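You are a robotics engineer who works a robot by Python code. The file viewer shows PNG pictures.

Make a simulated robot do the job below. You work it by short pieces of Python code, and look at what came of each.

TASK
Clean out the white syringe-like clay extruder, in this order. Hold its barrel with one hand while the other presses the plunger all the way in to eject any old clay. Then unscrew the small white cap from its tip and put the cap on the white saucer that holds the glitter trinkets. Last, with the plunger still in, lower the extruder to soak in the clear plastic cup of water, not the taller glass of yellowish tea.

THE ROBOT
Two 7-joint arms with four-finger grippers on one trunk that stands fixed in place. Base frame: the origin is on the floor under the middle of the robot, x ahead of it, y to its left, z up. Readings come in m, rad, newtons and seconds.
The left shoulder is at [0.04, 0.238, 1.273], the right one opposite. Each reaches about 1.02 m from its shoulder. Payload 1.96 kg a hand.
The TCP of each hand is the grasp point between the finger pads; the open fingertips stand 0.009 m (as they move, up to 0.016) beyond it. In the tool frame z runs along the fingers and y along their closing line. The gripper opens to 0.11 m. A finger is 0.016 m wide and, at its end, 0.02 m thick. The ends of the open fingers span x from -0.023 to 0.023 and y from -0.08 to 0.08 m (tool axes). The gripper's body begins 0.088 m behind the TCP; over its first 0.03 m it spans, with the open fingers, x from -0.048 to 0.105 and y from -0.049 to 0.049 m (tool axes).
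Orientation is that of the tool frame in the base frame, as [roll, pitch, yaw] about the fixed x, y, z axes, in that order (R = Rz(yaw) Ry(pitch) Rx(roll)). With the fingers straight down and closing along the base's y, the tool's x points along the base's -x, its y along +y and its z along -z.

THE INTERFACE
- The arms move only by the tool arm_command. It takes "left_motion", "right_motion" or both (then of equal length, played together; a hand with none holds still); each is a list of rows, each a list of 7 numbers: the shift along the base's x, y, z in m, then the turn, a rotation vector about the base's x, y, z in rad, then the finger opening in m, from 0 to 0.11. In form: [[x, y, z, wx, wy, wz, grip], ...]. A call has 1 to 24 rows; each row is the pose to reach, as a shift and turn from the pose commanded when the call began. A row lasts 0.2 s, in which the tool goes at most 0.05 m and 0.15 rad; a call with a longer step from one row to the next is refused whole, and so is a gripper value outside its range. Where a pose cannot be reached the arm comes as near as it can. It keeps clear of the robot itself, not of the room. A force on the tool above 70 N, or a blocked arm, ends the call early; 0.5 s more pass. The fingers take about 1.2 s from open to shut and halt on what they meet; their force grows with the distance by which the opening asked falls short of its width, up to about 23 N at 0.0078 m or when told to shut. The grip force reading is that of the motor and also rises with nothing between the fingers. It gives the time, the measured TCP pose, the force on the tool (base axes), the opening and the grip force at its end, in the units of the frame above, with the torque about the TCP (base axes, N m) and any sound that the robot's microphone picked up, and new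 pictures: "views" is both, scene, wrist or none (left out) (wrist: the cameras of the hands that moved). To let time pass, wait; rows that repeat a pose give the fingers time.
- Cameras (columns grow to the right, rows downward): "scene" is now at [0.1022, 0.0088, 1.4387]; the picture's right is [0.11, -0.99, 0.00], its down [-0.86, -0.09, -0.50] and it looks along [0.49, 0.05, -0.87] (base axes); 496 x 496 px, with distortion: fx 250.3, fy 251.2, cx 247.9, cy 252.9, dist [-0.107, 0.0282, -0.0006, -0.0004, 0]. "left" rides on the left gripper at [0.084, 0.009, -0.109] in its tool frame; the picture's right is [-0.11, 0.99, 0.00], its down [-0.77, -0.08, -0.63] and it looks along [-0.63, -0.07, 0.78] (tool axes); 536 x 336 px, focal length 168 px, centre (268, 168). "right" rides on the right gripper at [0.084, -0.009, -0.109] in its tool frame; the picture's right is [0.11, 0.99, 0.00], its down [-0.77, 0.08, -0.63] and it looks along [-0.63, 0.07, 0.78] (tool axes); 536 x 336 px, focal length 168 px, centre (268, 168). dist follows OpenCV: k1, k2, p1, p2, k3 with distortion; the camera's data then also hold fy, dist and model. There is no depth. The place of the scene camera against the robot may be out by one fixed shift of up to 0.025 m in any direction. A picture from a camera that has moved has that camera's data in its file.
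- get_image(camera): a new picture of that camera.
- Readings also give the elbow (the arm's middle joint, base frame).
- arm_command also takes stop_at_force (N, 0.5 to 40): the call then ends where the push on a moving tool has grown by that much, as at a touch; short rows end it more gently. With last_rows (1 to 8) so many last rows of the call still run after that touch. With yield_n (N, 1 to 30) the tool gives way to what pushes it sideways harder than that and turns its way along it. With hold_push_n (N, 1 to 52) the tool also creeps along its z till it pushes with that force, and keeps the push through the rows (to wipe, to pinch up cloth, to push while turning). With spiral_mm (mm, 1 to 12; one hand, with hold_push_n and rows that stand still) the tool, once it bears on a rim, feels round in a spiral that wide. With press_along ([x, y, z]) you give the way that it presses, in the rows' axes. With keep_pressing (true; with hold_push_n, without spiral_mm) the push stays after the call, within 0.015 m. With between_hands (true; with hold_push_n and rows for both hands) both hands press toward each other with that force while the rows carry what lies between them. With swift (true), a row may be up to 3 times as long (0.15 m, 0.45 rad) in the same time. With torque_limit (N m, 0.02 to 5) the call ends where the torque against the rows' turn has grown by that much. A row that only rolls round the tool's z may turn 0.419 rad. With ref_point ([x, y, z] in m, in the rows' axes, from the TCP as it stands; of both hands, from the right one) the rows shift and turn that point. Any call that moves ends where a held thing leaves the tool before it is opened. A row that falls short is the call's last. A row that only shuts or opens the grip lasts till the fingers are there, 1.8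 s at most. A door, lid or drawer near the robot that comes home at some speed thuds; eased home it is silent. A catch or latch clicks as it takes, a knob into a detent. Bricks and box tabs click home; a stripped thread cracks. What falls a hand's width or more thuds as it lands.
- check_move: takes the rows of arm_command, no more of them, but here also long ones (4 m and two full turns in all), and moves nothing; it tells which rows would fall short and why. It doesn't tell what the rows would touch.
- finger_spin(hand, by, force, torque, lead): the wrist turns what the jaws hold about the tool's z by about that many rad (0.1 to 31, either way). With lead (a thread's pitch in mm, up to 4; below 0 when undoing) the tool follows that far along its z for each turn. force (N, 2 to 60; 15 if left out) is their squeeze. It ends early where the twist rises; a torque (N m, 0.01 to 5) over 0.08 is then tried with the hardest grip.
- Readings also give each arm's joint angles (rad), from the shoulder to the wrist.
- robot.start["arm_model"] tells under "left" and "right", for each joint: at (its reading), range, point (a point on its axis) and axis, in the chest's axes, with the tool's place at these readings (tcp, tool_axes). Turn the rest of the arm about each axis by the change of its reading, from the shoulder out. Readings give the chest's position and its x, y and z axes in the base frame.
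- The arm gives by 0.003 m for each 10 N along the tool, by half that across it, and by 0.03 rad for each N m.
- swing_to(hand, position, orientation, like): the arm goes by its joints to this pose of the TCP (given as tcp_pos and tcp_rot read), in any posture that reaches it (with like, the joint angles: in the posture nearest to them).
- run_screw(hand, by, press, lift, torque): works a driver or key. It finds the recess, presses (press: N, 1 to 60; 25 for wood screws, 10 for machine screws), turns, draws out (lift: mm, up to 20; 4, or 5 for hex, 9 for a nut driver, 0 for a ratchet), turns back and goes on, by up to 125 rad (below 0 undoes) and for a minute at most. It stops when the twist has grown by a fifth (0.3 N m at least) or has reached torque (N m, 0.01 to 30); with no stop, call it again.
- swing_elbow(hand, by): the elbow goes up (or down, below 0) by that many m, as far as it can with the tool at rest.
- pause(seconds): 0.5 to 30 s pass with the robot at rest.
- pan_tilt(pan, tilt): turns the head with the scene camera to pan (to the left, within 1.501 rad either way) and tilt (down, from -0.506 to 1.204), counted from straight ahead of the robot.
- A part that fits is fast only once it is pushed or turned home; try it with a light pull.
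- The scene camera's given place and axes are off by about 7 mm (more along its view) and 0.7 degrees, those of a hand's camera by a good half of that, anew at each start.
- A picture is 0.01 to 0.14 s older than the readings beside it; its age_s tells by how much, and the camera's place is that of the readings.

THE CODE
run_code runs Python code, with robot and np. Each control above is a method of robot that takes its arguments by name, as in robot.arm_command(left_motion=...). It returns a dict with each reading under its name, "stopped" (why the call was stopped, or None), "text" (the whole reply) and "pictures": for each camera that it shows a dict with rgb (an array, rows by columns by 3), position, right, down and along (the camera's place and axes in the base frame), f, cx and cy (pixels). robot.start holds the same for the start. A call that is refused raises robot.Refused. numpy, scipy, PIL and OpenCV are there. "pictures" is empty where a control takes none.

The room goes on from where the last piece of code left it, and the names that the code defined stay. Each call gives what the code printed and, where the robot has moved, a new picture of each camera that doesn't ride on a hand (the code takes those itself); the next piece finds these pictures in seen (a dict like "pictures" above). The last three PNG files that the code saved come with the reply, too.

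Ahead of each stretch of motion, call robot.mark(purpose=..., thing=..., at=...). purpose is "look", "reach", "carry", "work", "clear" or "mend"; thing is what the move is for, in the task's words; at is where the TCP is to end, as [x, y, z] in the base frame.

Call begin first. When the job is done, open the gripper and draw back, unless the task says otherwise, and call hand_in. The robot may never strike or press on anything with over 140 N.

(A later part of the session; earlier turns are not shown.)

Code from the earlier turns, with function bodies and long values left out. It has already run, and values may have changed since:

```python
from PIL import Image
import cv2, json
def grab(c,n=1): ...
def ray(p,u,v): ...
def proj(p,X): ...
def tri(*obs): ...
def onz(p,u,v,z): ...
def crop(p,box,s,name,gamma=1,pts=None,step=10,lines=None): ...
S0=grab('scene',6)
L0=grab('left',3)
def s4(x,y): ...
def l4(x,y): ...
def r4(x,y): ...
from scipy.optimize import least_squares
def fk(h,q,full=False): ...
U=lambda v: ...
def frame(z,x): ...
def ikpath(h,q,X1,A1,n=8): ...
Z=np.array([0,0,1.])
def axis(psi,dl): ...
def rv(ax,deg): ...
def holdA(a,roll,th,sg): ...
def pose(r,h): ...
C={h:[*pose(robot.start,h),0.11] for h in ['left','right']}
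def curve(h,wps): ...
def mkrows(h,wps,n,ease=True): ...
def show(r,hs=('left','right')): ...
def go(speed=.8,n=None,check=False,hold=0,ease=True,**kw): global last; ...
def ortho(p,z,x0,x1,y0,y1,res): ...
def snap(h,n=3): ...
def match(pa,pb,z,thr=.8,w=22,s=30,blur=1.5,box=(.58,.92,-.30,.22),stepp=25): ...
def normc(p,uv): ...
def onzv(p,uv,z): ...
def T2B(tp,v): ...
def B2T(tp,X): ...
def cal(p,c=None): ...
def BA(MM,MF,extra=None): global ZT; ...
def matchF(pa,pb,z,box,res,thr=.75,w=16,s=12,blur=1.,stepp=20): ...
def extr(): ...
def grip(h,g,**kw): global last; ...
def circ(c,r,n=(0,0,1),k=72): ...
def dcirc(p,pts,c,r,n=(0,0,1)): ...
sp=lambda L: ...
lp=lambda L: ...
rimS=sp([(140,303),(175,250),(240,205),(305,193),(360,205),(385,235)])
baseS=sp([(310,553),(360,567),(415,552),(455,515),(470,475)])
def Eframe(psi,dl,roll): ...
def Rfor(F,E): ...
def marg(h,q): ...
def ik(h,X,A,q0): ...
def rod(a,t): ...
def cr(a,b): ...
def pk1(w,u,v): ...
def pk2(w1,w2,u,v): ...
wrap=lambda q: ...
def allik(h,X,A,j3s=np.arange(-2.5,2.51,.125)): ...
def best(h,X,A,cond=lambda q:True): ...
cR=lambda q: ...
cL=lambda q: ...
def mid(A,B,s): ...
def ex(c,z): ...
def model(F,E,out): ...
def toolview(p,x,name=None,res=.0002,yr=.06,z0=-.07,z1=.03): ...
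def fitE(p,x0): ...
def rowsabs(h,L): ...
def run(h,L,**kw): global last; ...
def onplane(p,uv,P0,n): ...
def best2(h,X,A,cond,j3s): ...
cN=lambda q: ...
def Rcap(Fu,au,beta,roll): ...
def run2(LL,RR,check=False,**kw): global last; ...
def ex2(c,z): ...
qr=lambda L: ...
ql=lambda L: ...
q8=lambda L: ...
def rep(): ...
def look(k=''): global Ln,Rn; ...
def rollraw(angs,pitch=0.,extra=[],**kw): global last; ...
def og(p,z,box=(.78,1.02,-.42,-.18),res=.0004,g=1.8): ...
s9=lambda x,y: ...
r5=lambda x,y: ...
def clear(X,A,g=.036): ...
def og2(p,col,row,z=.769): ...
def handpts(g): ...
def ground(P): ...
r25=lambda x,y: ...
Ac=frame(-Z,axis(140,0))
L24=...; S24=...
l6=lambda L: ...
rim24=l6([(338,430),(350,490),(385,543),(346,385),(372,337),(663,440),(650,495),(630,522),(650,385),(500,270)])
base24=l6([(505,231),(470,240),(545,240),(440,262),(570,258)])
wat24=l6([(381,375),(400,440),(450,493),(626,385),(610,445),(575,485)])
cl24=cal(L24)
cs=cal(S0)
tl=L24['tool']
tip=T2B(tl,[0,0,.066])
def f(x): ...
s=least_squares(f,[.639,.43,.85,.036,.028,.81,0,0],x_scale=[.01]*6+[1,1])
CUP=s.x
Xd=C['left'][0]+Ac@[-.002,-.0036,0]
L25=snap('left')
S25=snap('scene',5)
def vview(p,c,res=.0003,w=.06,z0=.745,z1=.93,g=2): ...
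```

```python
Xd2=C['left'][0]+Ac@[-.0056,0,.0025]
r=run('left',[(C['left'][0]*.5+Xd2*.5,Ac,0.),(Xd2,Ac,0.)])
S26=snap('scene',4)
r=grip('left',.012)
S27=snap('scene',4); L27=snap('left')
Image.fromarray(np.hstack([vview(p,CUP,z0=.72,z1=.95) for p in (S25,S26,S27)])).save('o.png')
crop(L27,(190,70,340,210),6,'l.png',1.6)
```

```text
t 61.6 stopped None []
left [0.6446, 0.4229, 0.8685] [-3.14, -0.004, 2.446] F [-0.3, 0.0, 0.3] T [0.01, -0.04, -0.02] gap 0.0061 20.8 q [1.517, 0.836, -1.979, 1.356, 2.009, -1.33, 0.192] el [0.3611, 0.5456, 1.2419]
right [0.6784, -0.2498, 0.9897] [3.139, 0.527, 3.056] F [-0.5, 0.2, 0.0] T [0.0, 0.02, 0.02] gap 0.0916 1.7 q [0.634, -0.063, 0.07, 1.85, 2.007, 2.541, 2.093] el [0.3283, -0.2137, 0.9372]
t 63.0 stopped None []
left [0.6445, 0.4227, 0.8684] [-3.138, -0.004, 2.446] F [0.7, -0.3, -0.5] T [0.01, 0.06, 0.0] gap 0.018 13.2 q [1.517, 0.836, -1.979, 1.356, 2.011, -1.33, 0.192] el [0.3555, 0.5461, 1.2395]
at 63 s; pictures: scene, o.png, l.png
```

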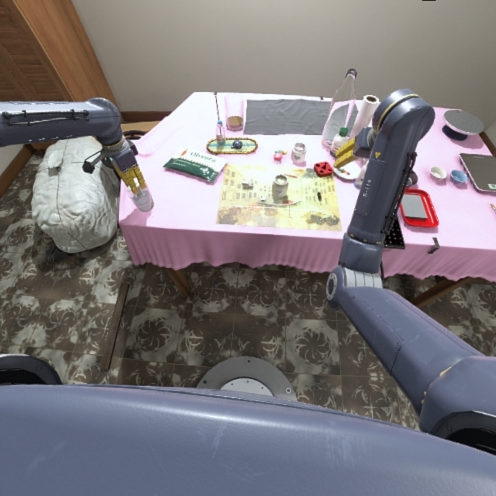

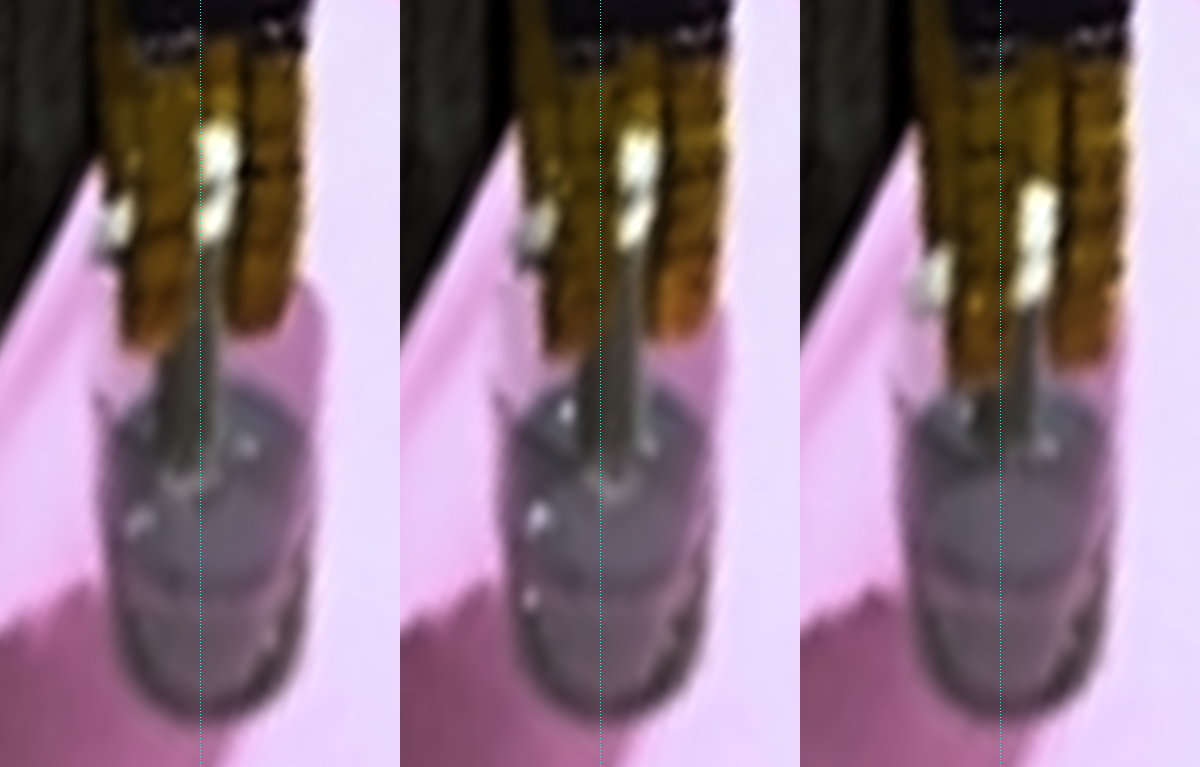

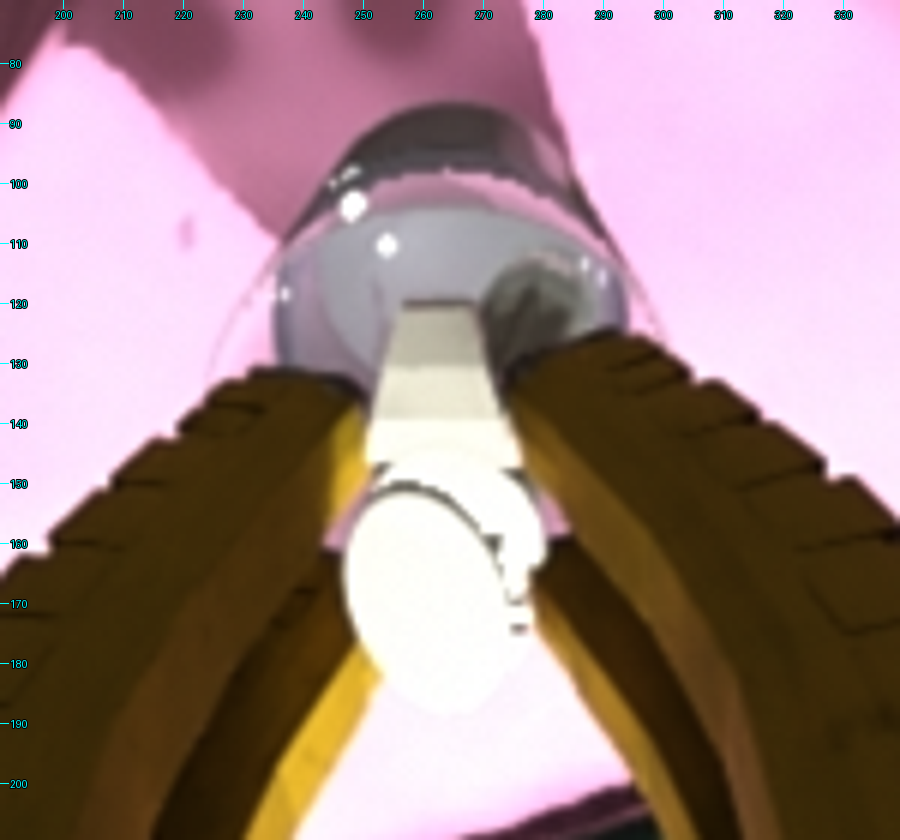

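```python
robot.mark(purpose='clear',thing='clay extruder',at=Xd2.tolist())
r=grip('left',.034)
S28=snap('scene',4); L28=snap('left')
Image.fromarray(np.hstack([vview(p,CUP,z0=.72,z1=.95) for p in (S0,S27,S28)])).save('o.png')
crop(L28,(190,70,340,210),6,'l.png',1.6)
```

```text
t 63.6 stopped None []
left [0.6446, 0.4228, 0.8685] [-3.138, -0.004, 2.446] F [0.0, 0.5, 0.5] T [0.0, 0.0, -0.03] gap 0.0354 3.8 q [1.517, 0.836, -1.979, 1.354, 2.011, -1.33, 0.192] el [0.3555, 0.5461, 1.2395]
at 64 s; pictures: scene, o.png, l.png
```

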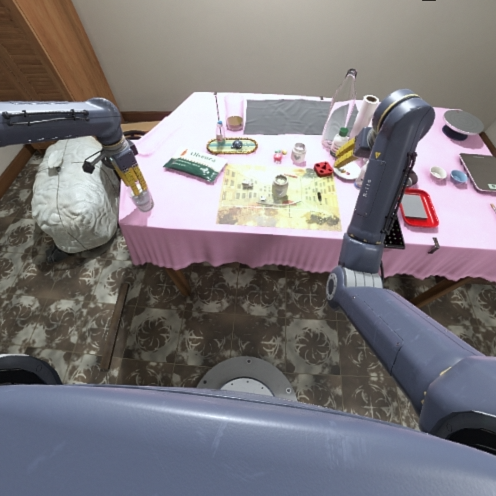

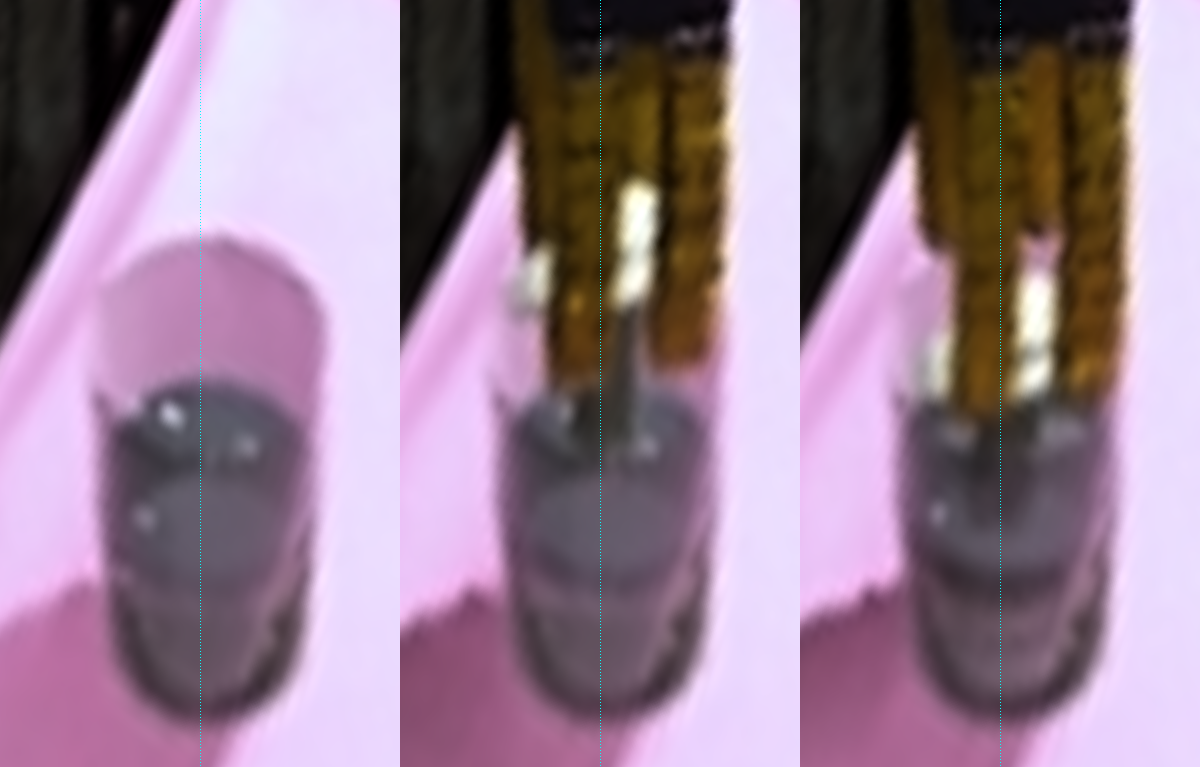

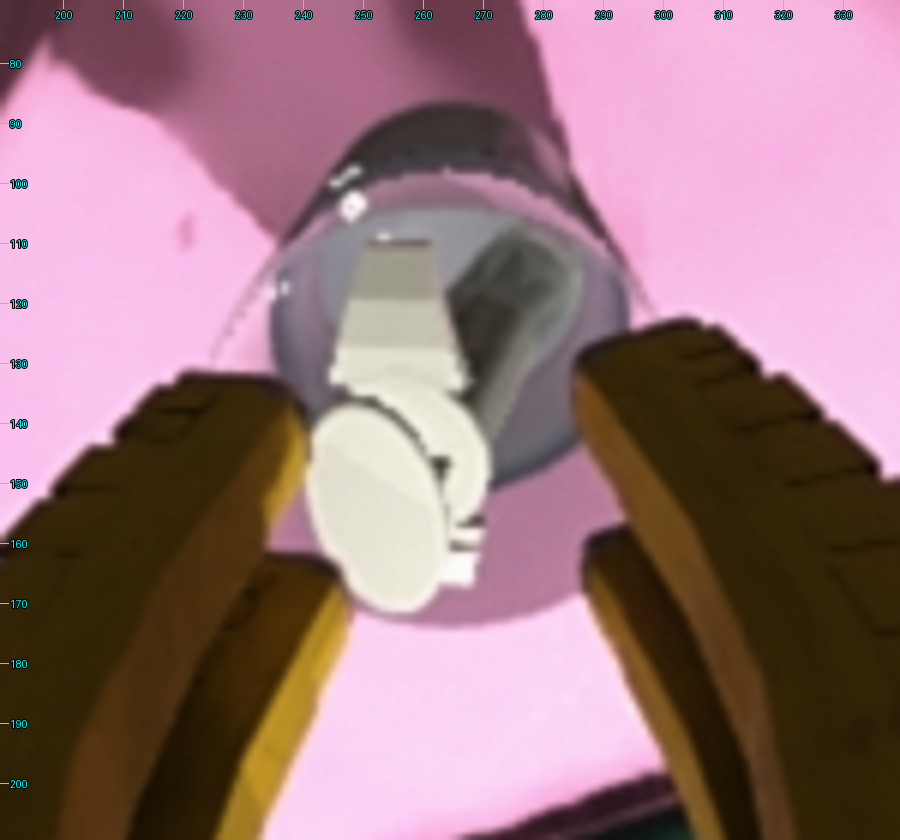

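```python
X=C['left'][0]
robot.mark(purpose='clear',thing='clay extruder',at=(X+[-.03,0,.13]).tolist())
r=run('left',[(X+d,Ac,g) for d,g in [([0,0,.001],.06),([0,0,.003],.07),([0,0,.008],.08),([0,0,.022],.09),([0,0,.05],.1),([-.01,0,.085],.1),([-.022,0,.115],.1),([-.03,0,.13],.1)]])
S29=snap('scene',5); L29=snap('left'); R29=snap('right')
Image.fromarray(np.hstack([vview(p,CUP,z0=.72,z1=.95) for p in (S0,S29)])).save('o.png')
crop(L29,(215,70,325,160),9,'l.png',1.6)
a_=Image.fromarray(S0['rgb'].astype(np.uint8)).crop((110,60,496,260)).resize((1158,600),Image.BICUBIC); b_=Image.fromarray(S29['rgb'].astype(np.uint8)).crop((110,60,496,260)).resize((1158,600),Image.BICUBIC)
Image.fromarray(np.vstack([a_,b_])).save('s.png')
```

```text
t 65.7 stopped None []
left [0.6133, 0.4229, 0.9984] [3.141, 0.0, 2.448] F [0.0, 0.0, 0.1] T [-0.01, 0.03, 0.0] gap 0.0999 0.7 q [1.768, 0.948, -2.004, 1.578, 2.143, -1.548, 0.351] el [0.3205, 0.5783, 1.3124]
right [0.6785, -0.2499, 0.9896] [3.137, 0.527, 3.056] F [0.0, 0.2, 0.3] T [-0.03, 0.01, 0.01] gap 0.0916 1.4 q [0.634, -0.065, 0.07, 1.85, 2.009, 2.541, 2.093] el [0.3283, -0.2137, 0.9372]
at 66 s; pictures: scene, o.png, l.png, s.png
```

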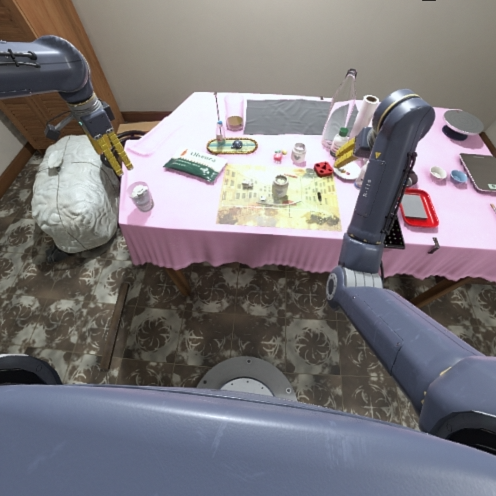

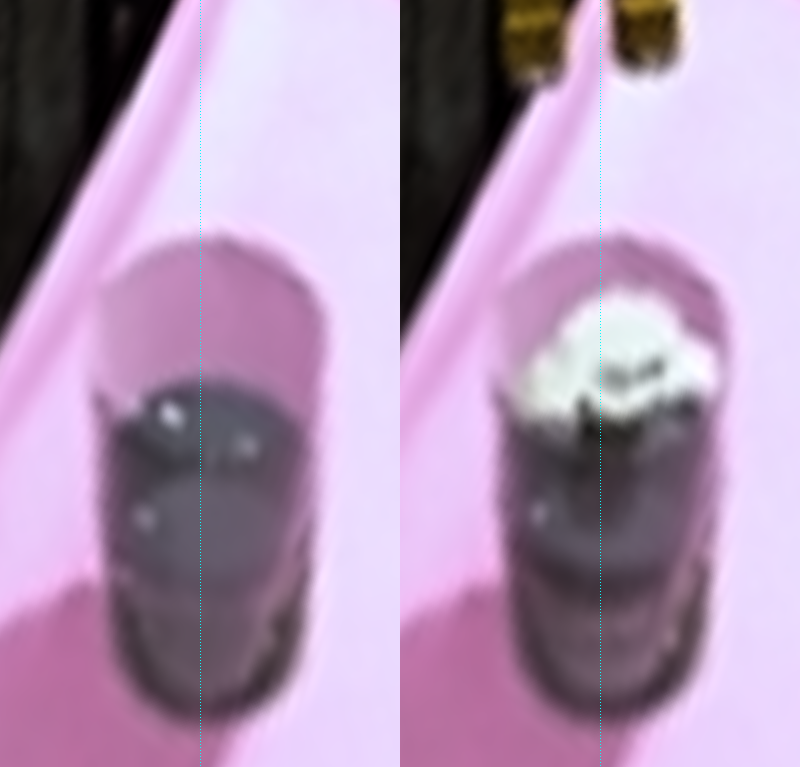

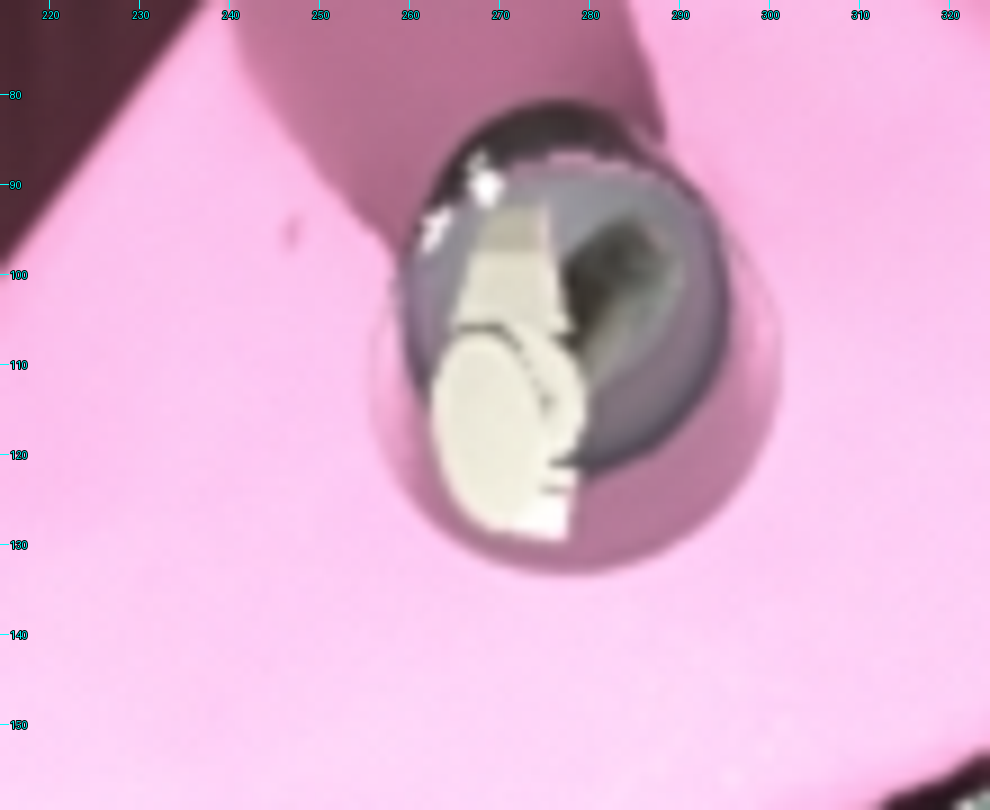

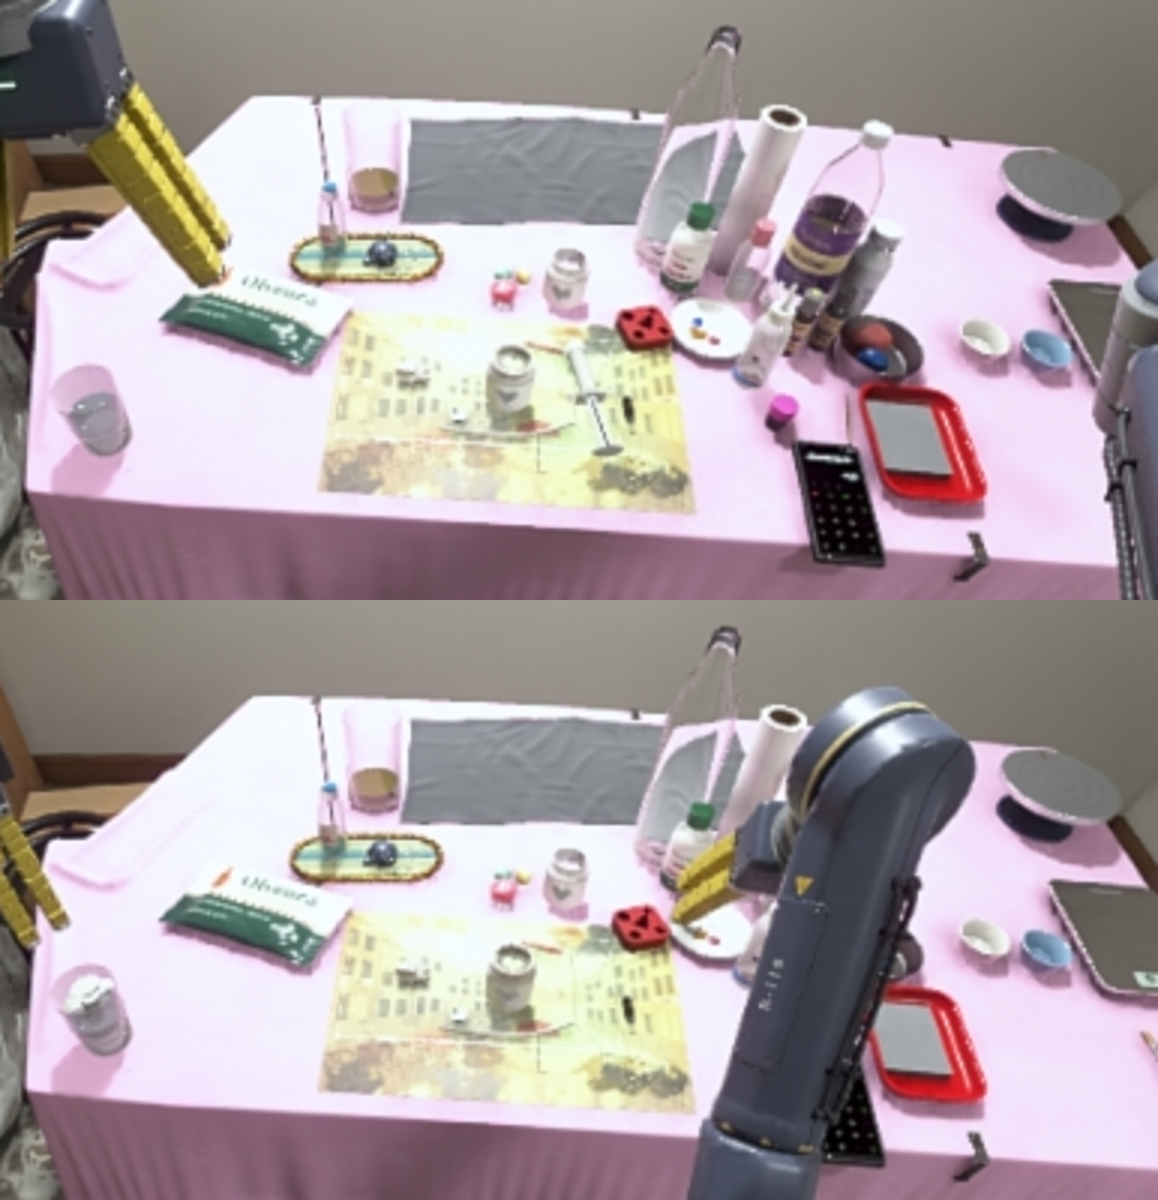

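```python
crop(R29,(195,70,315,160),9,'r.png',1.3)
```

```text
at 66 s; pictures: r.png
```

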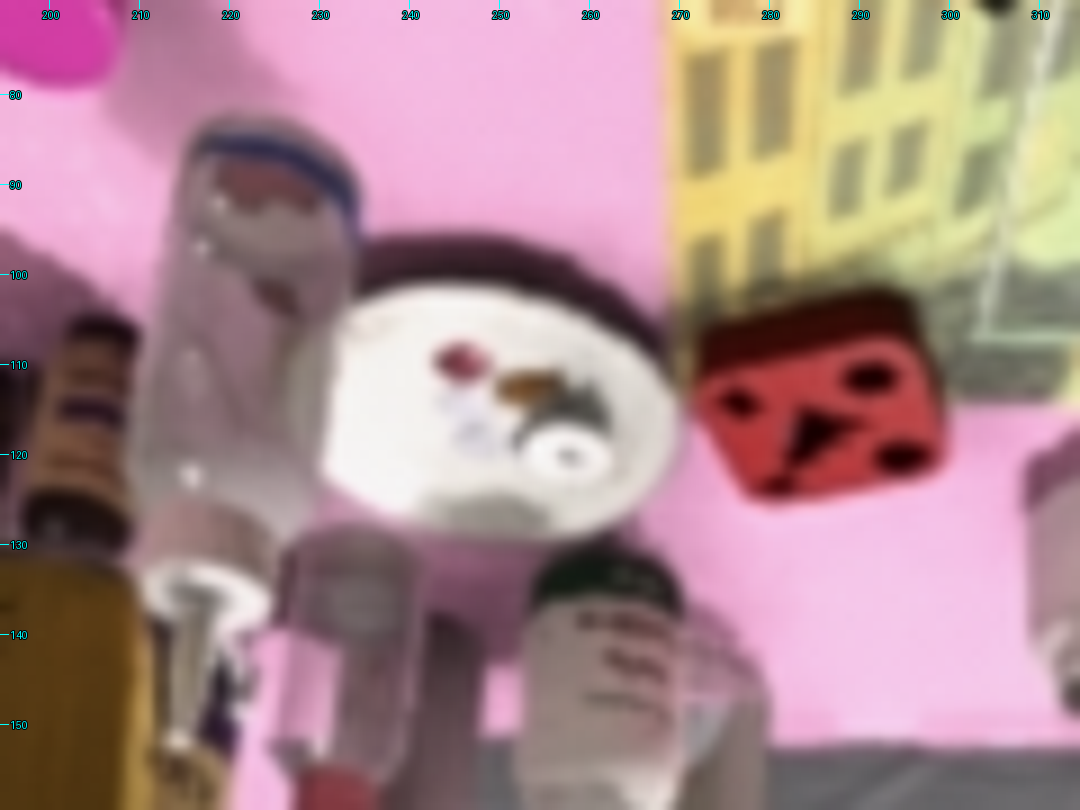

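Request:
hand_in()

```text
Handed in.
```

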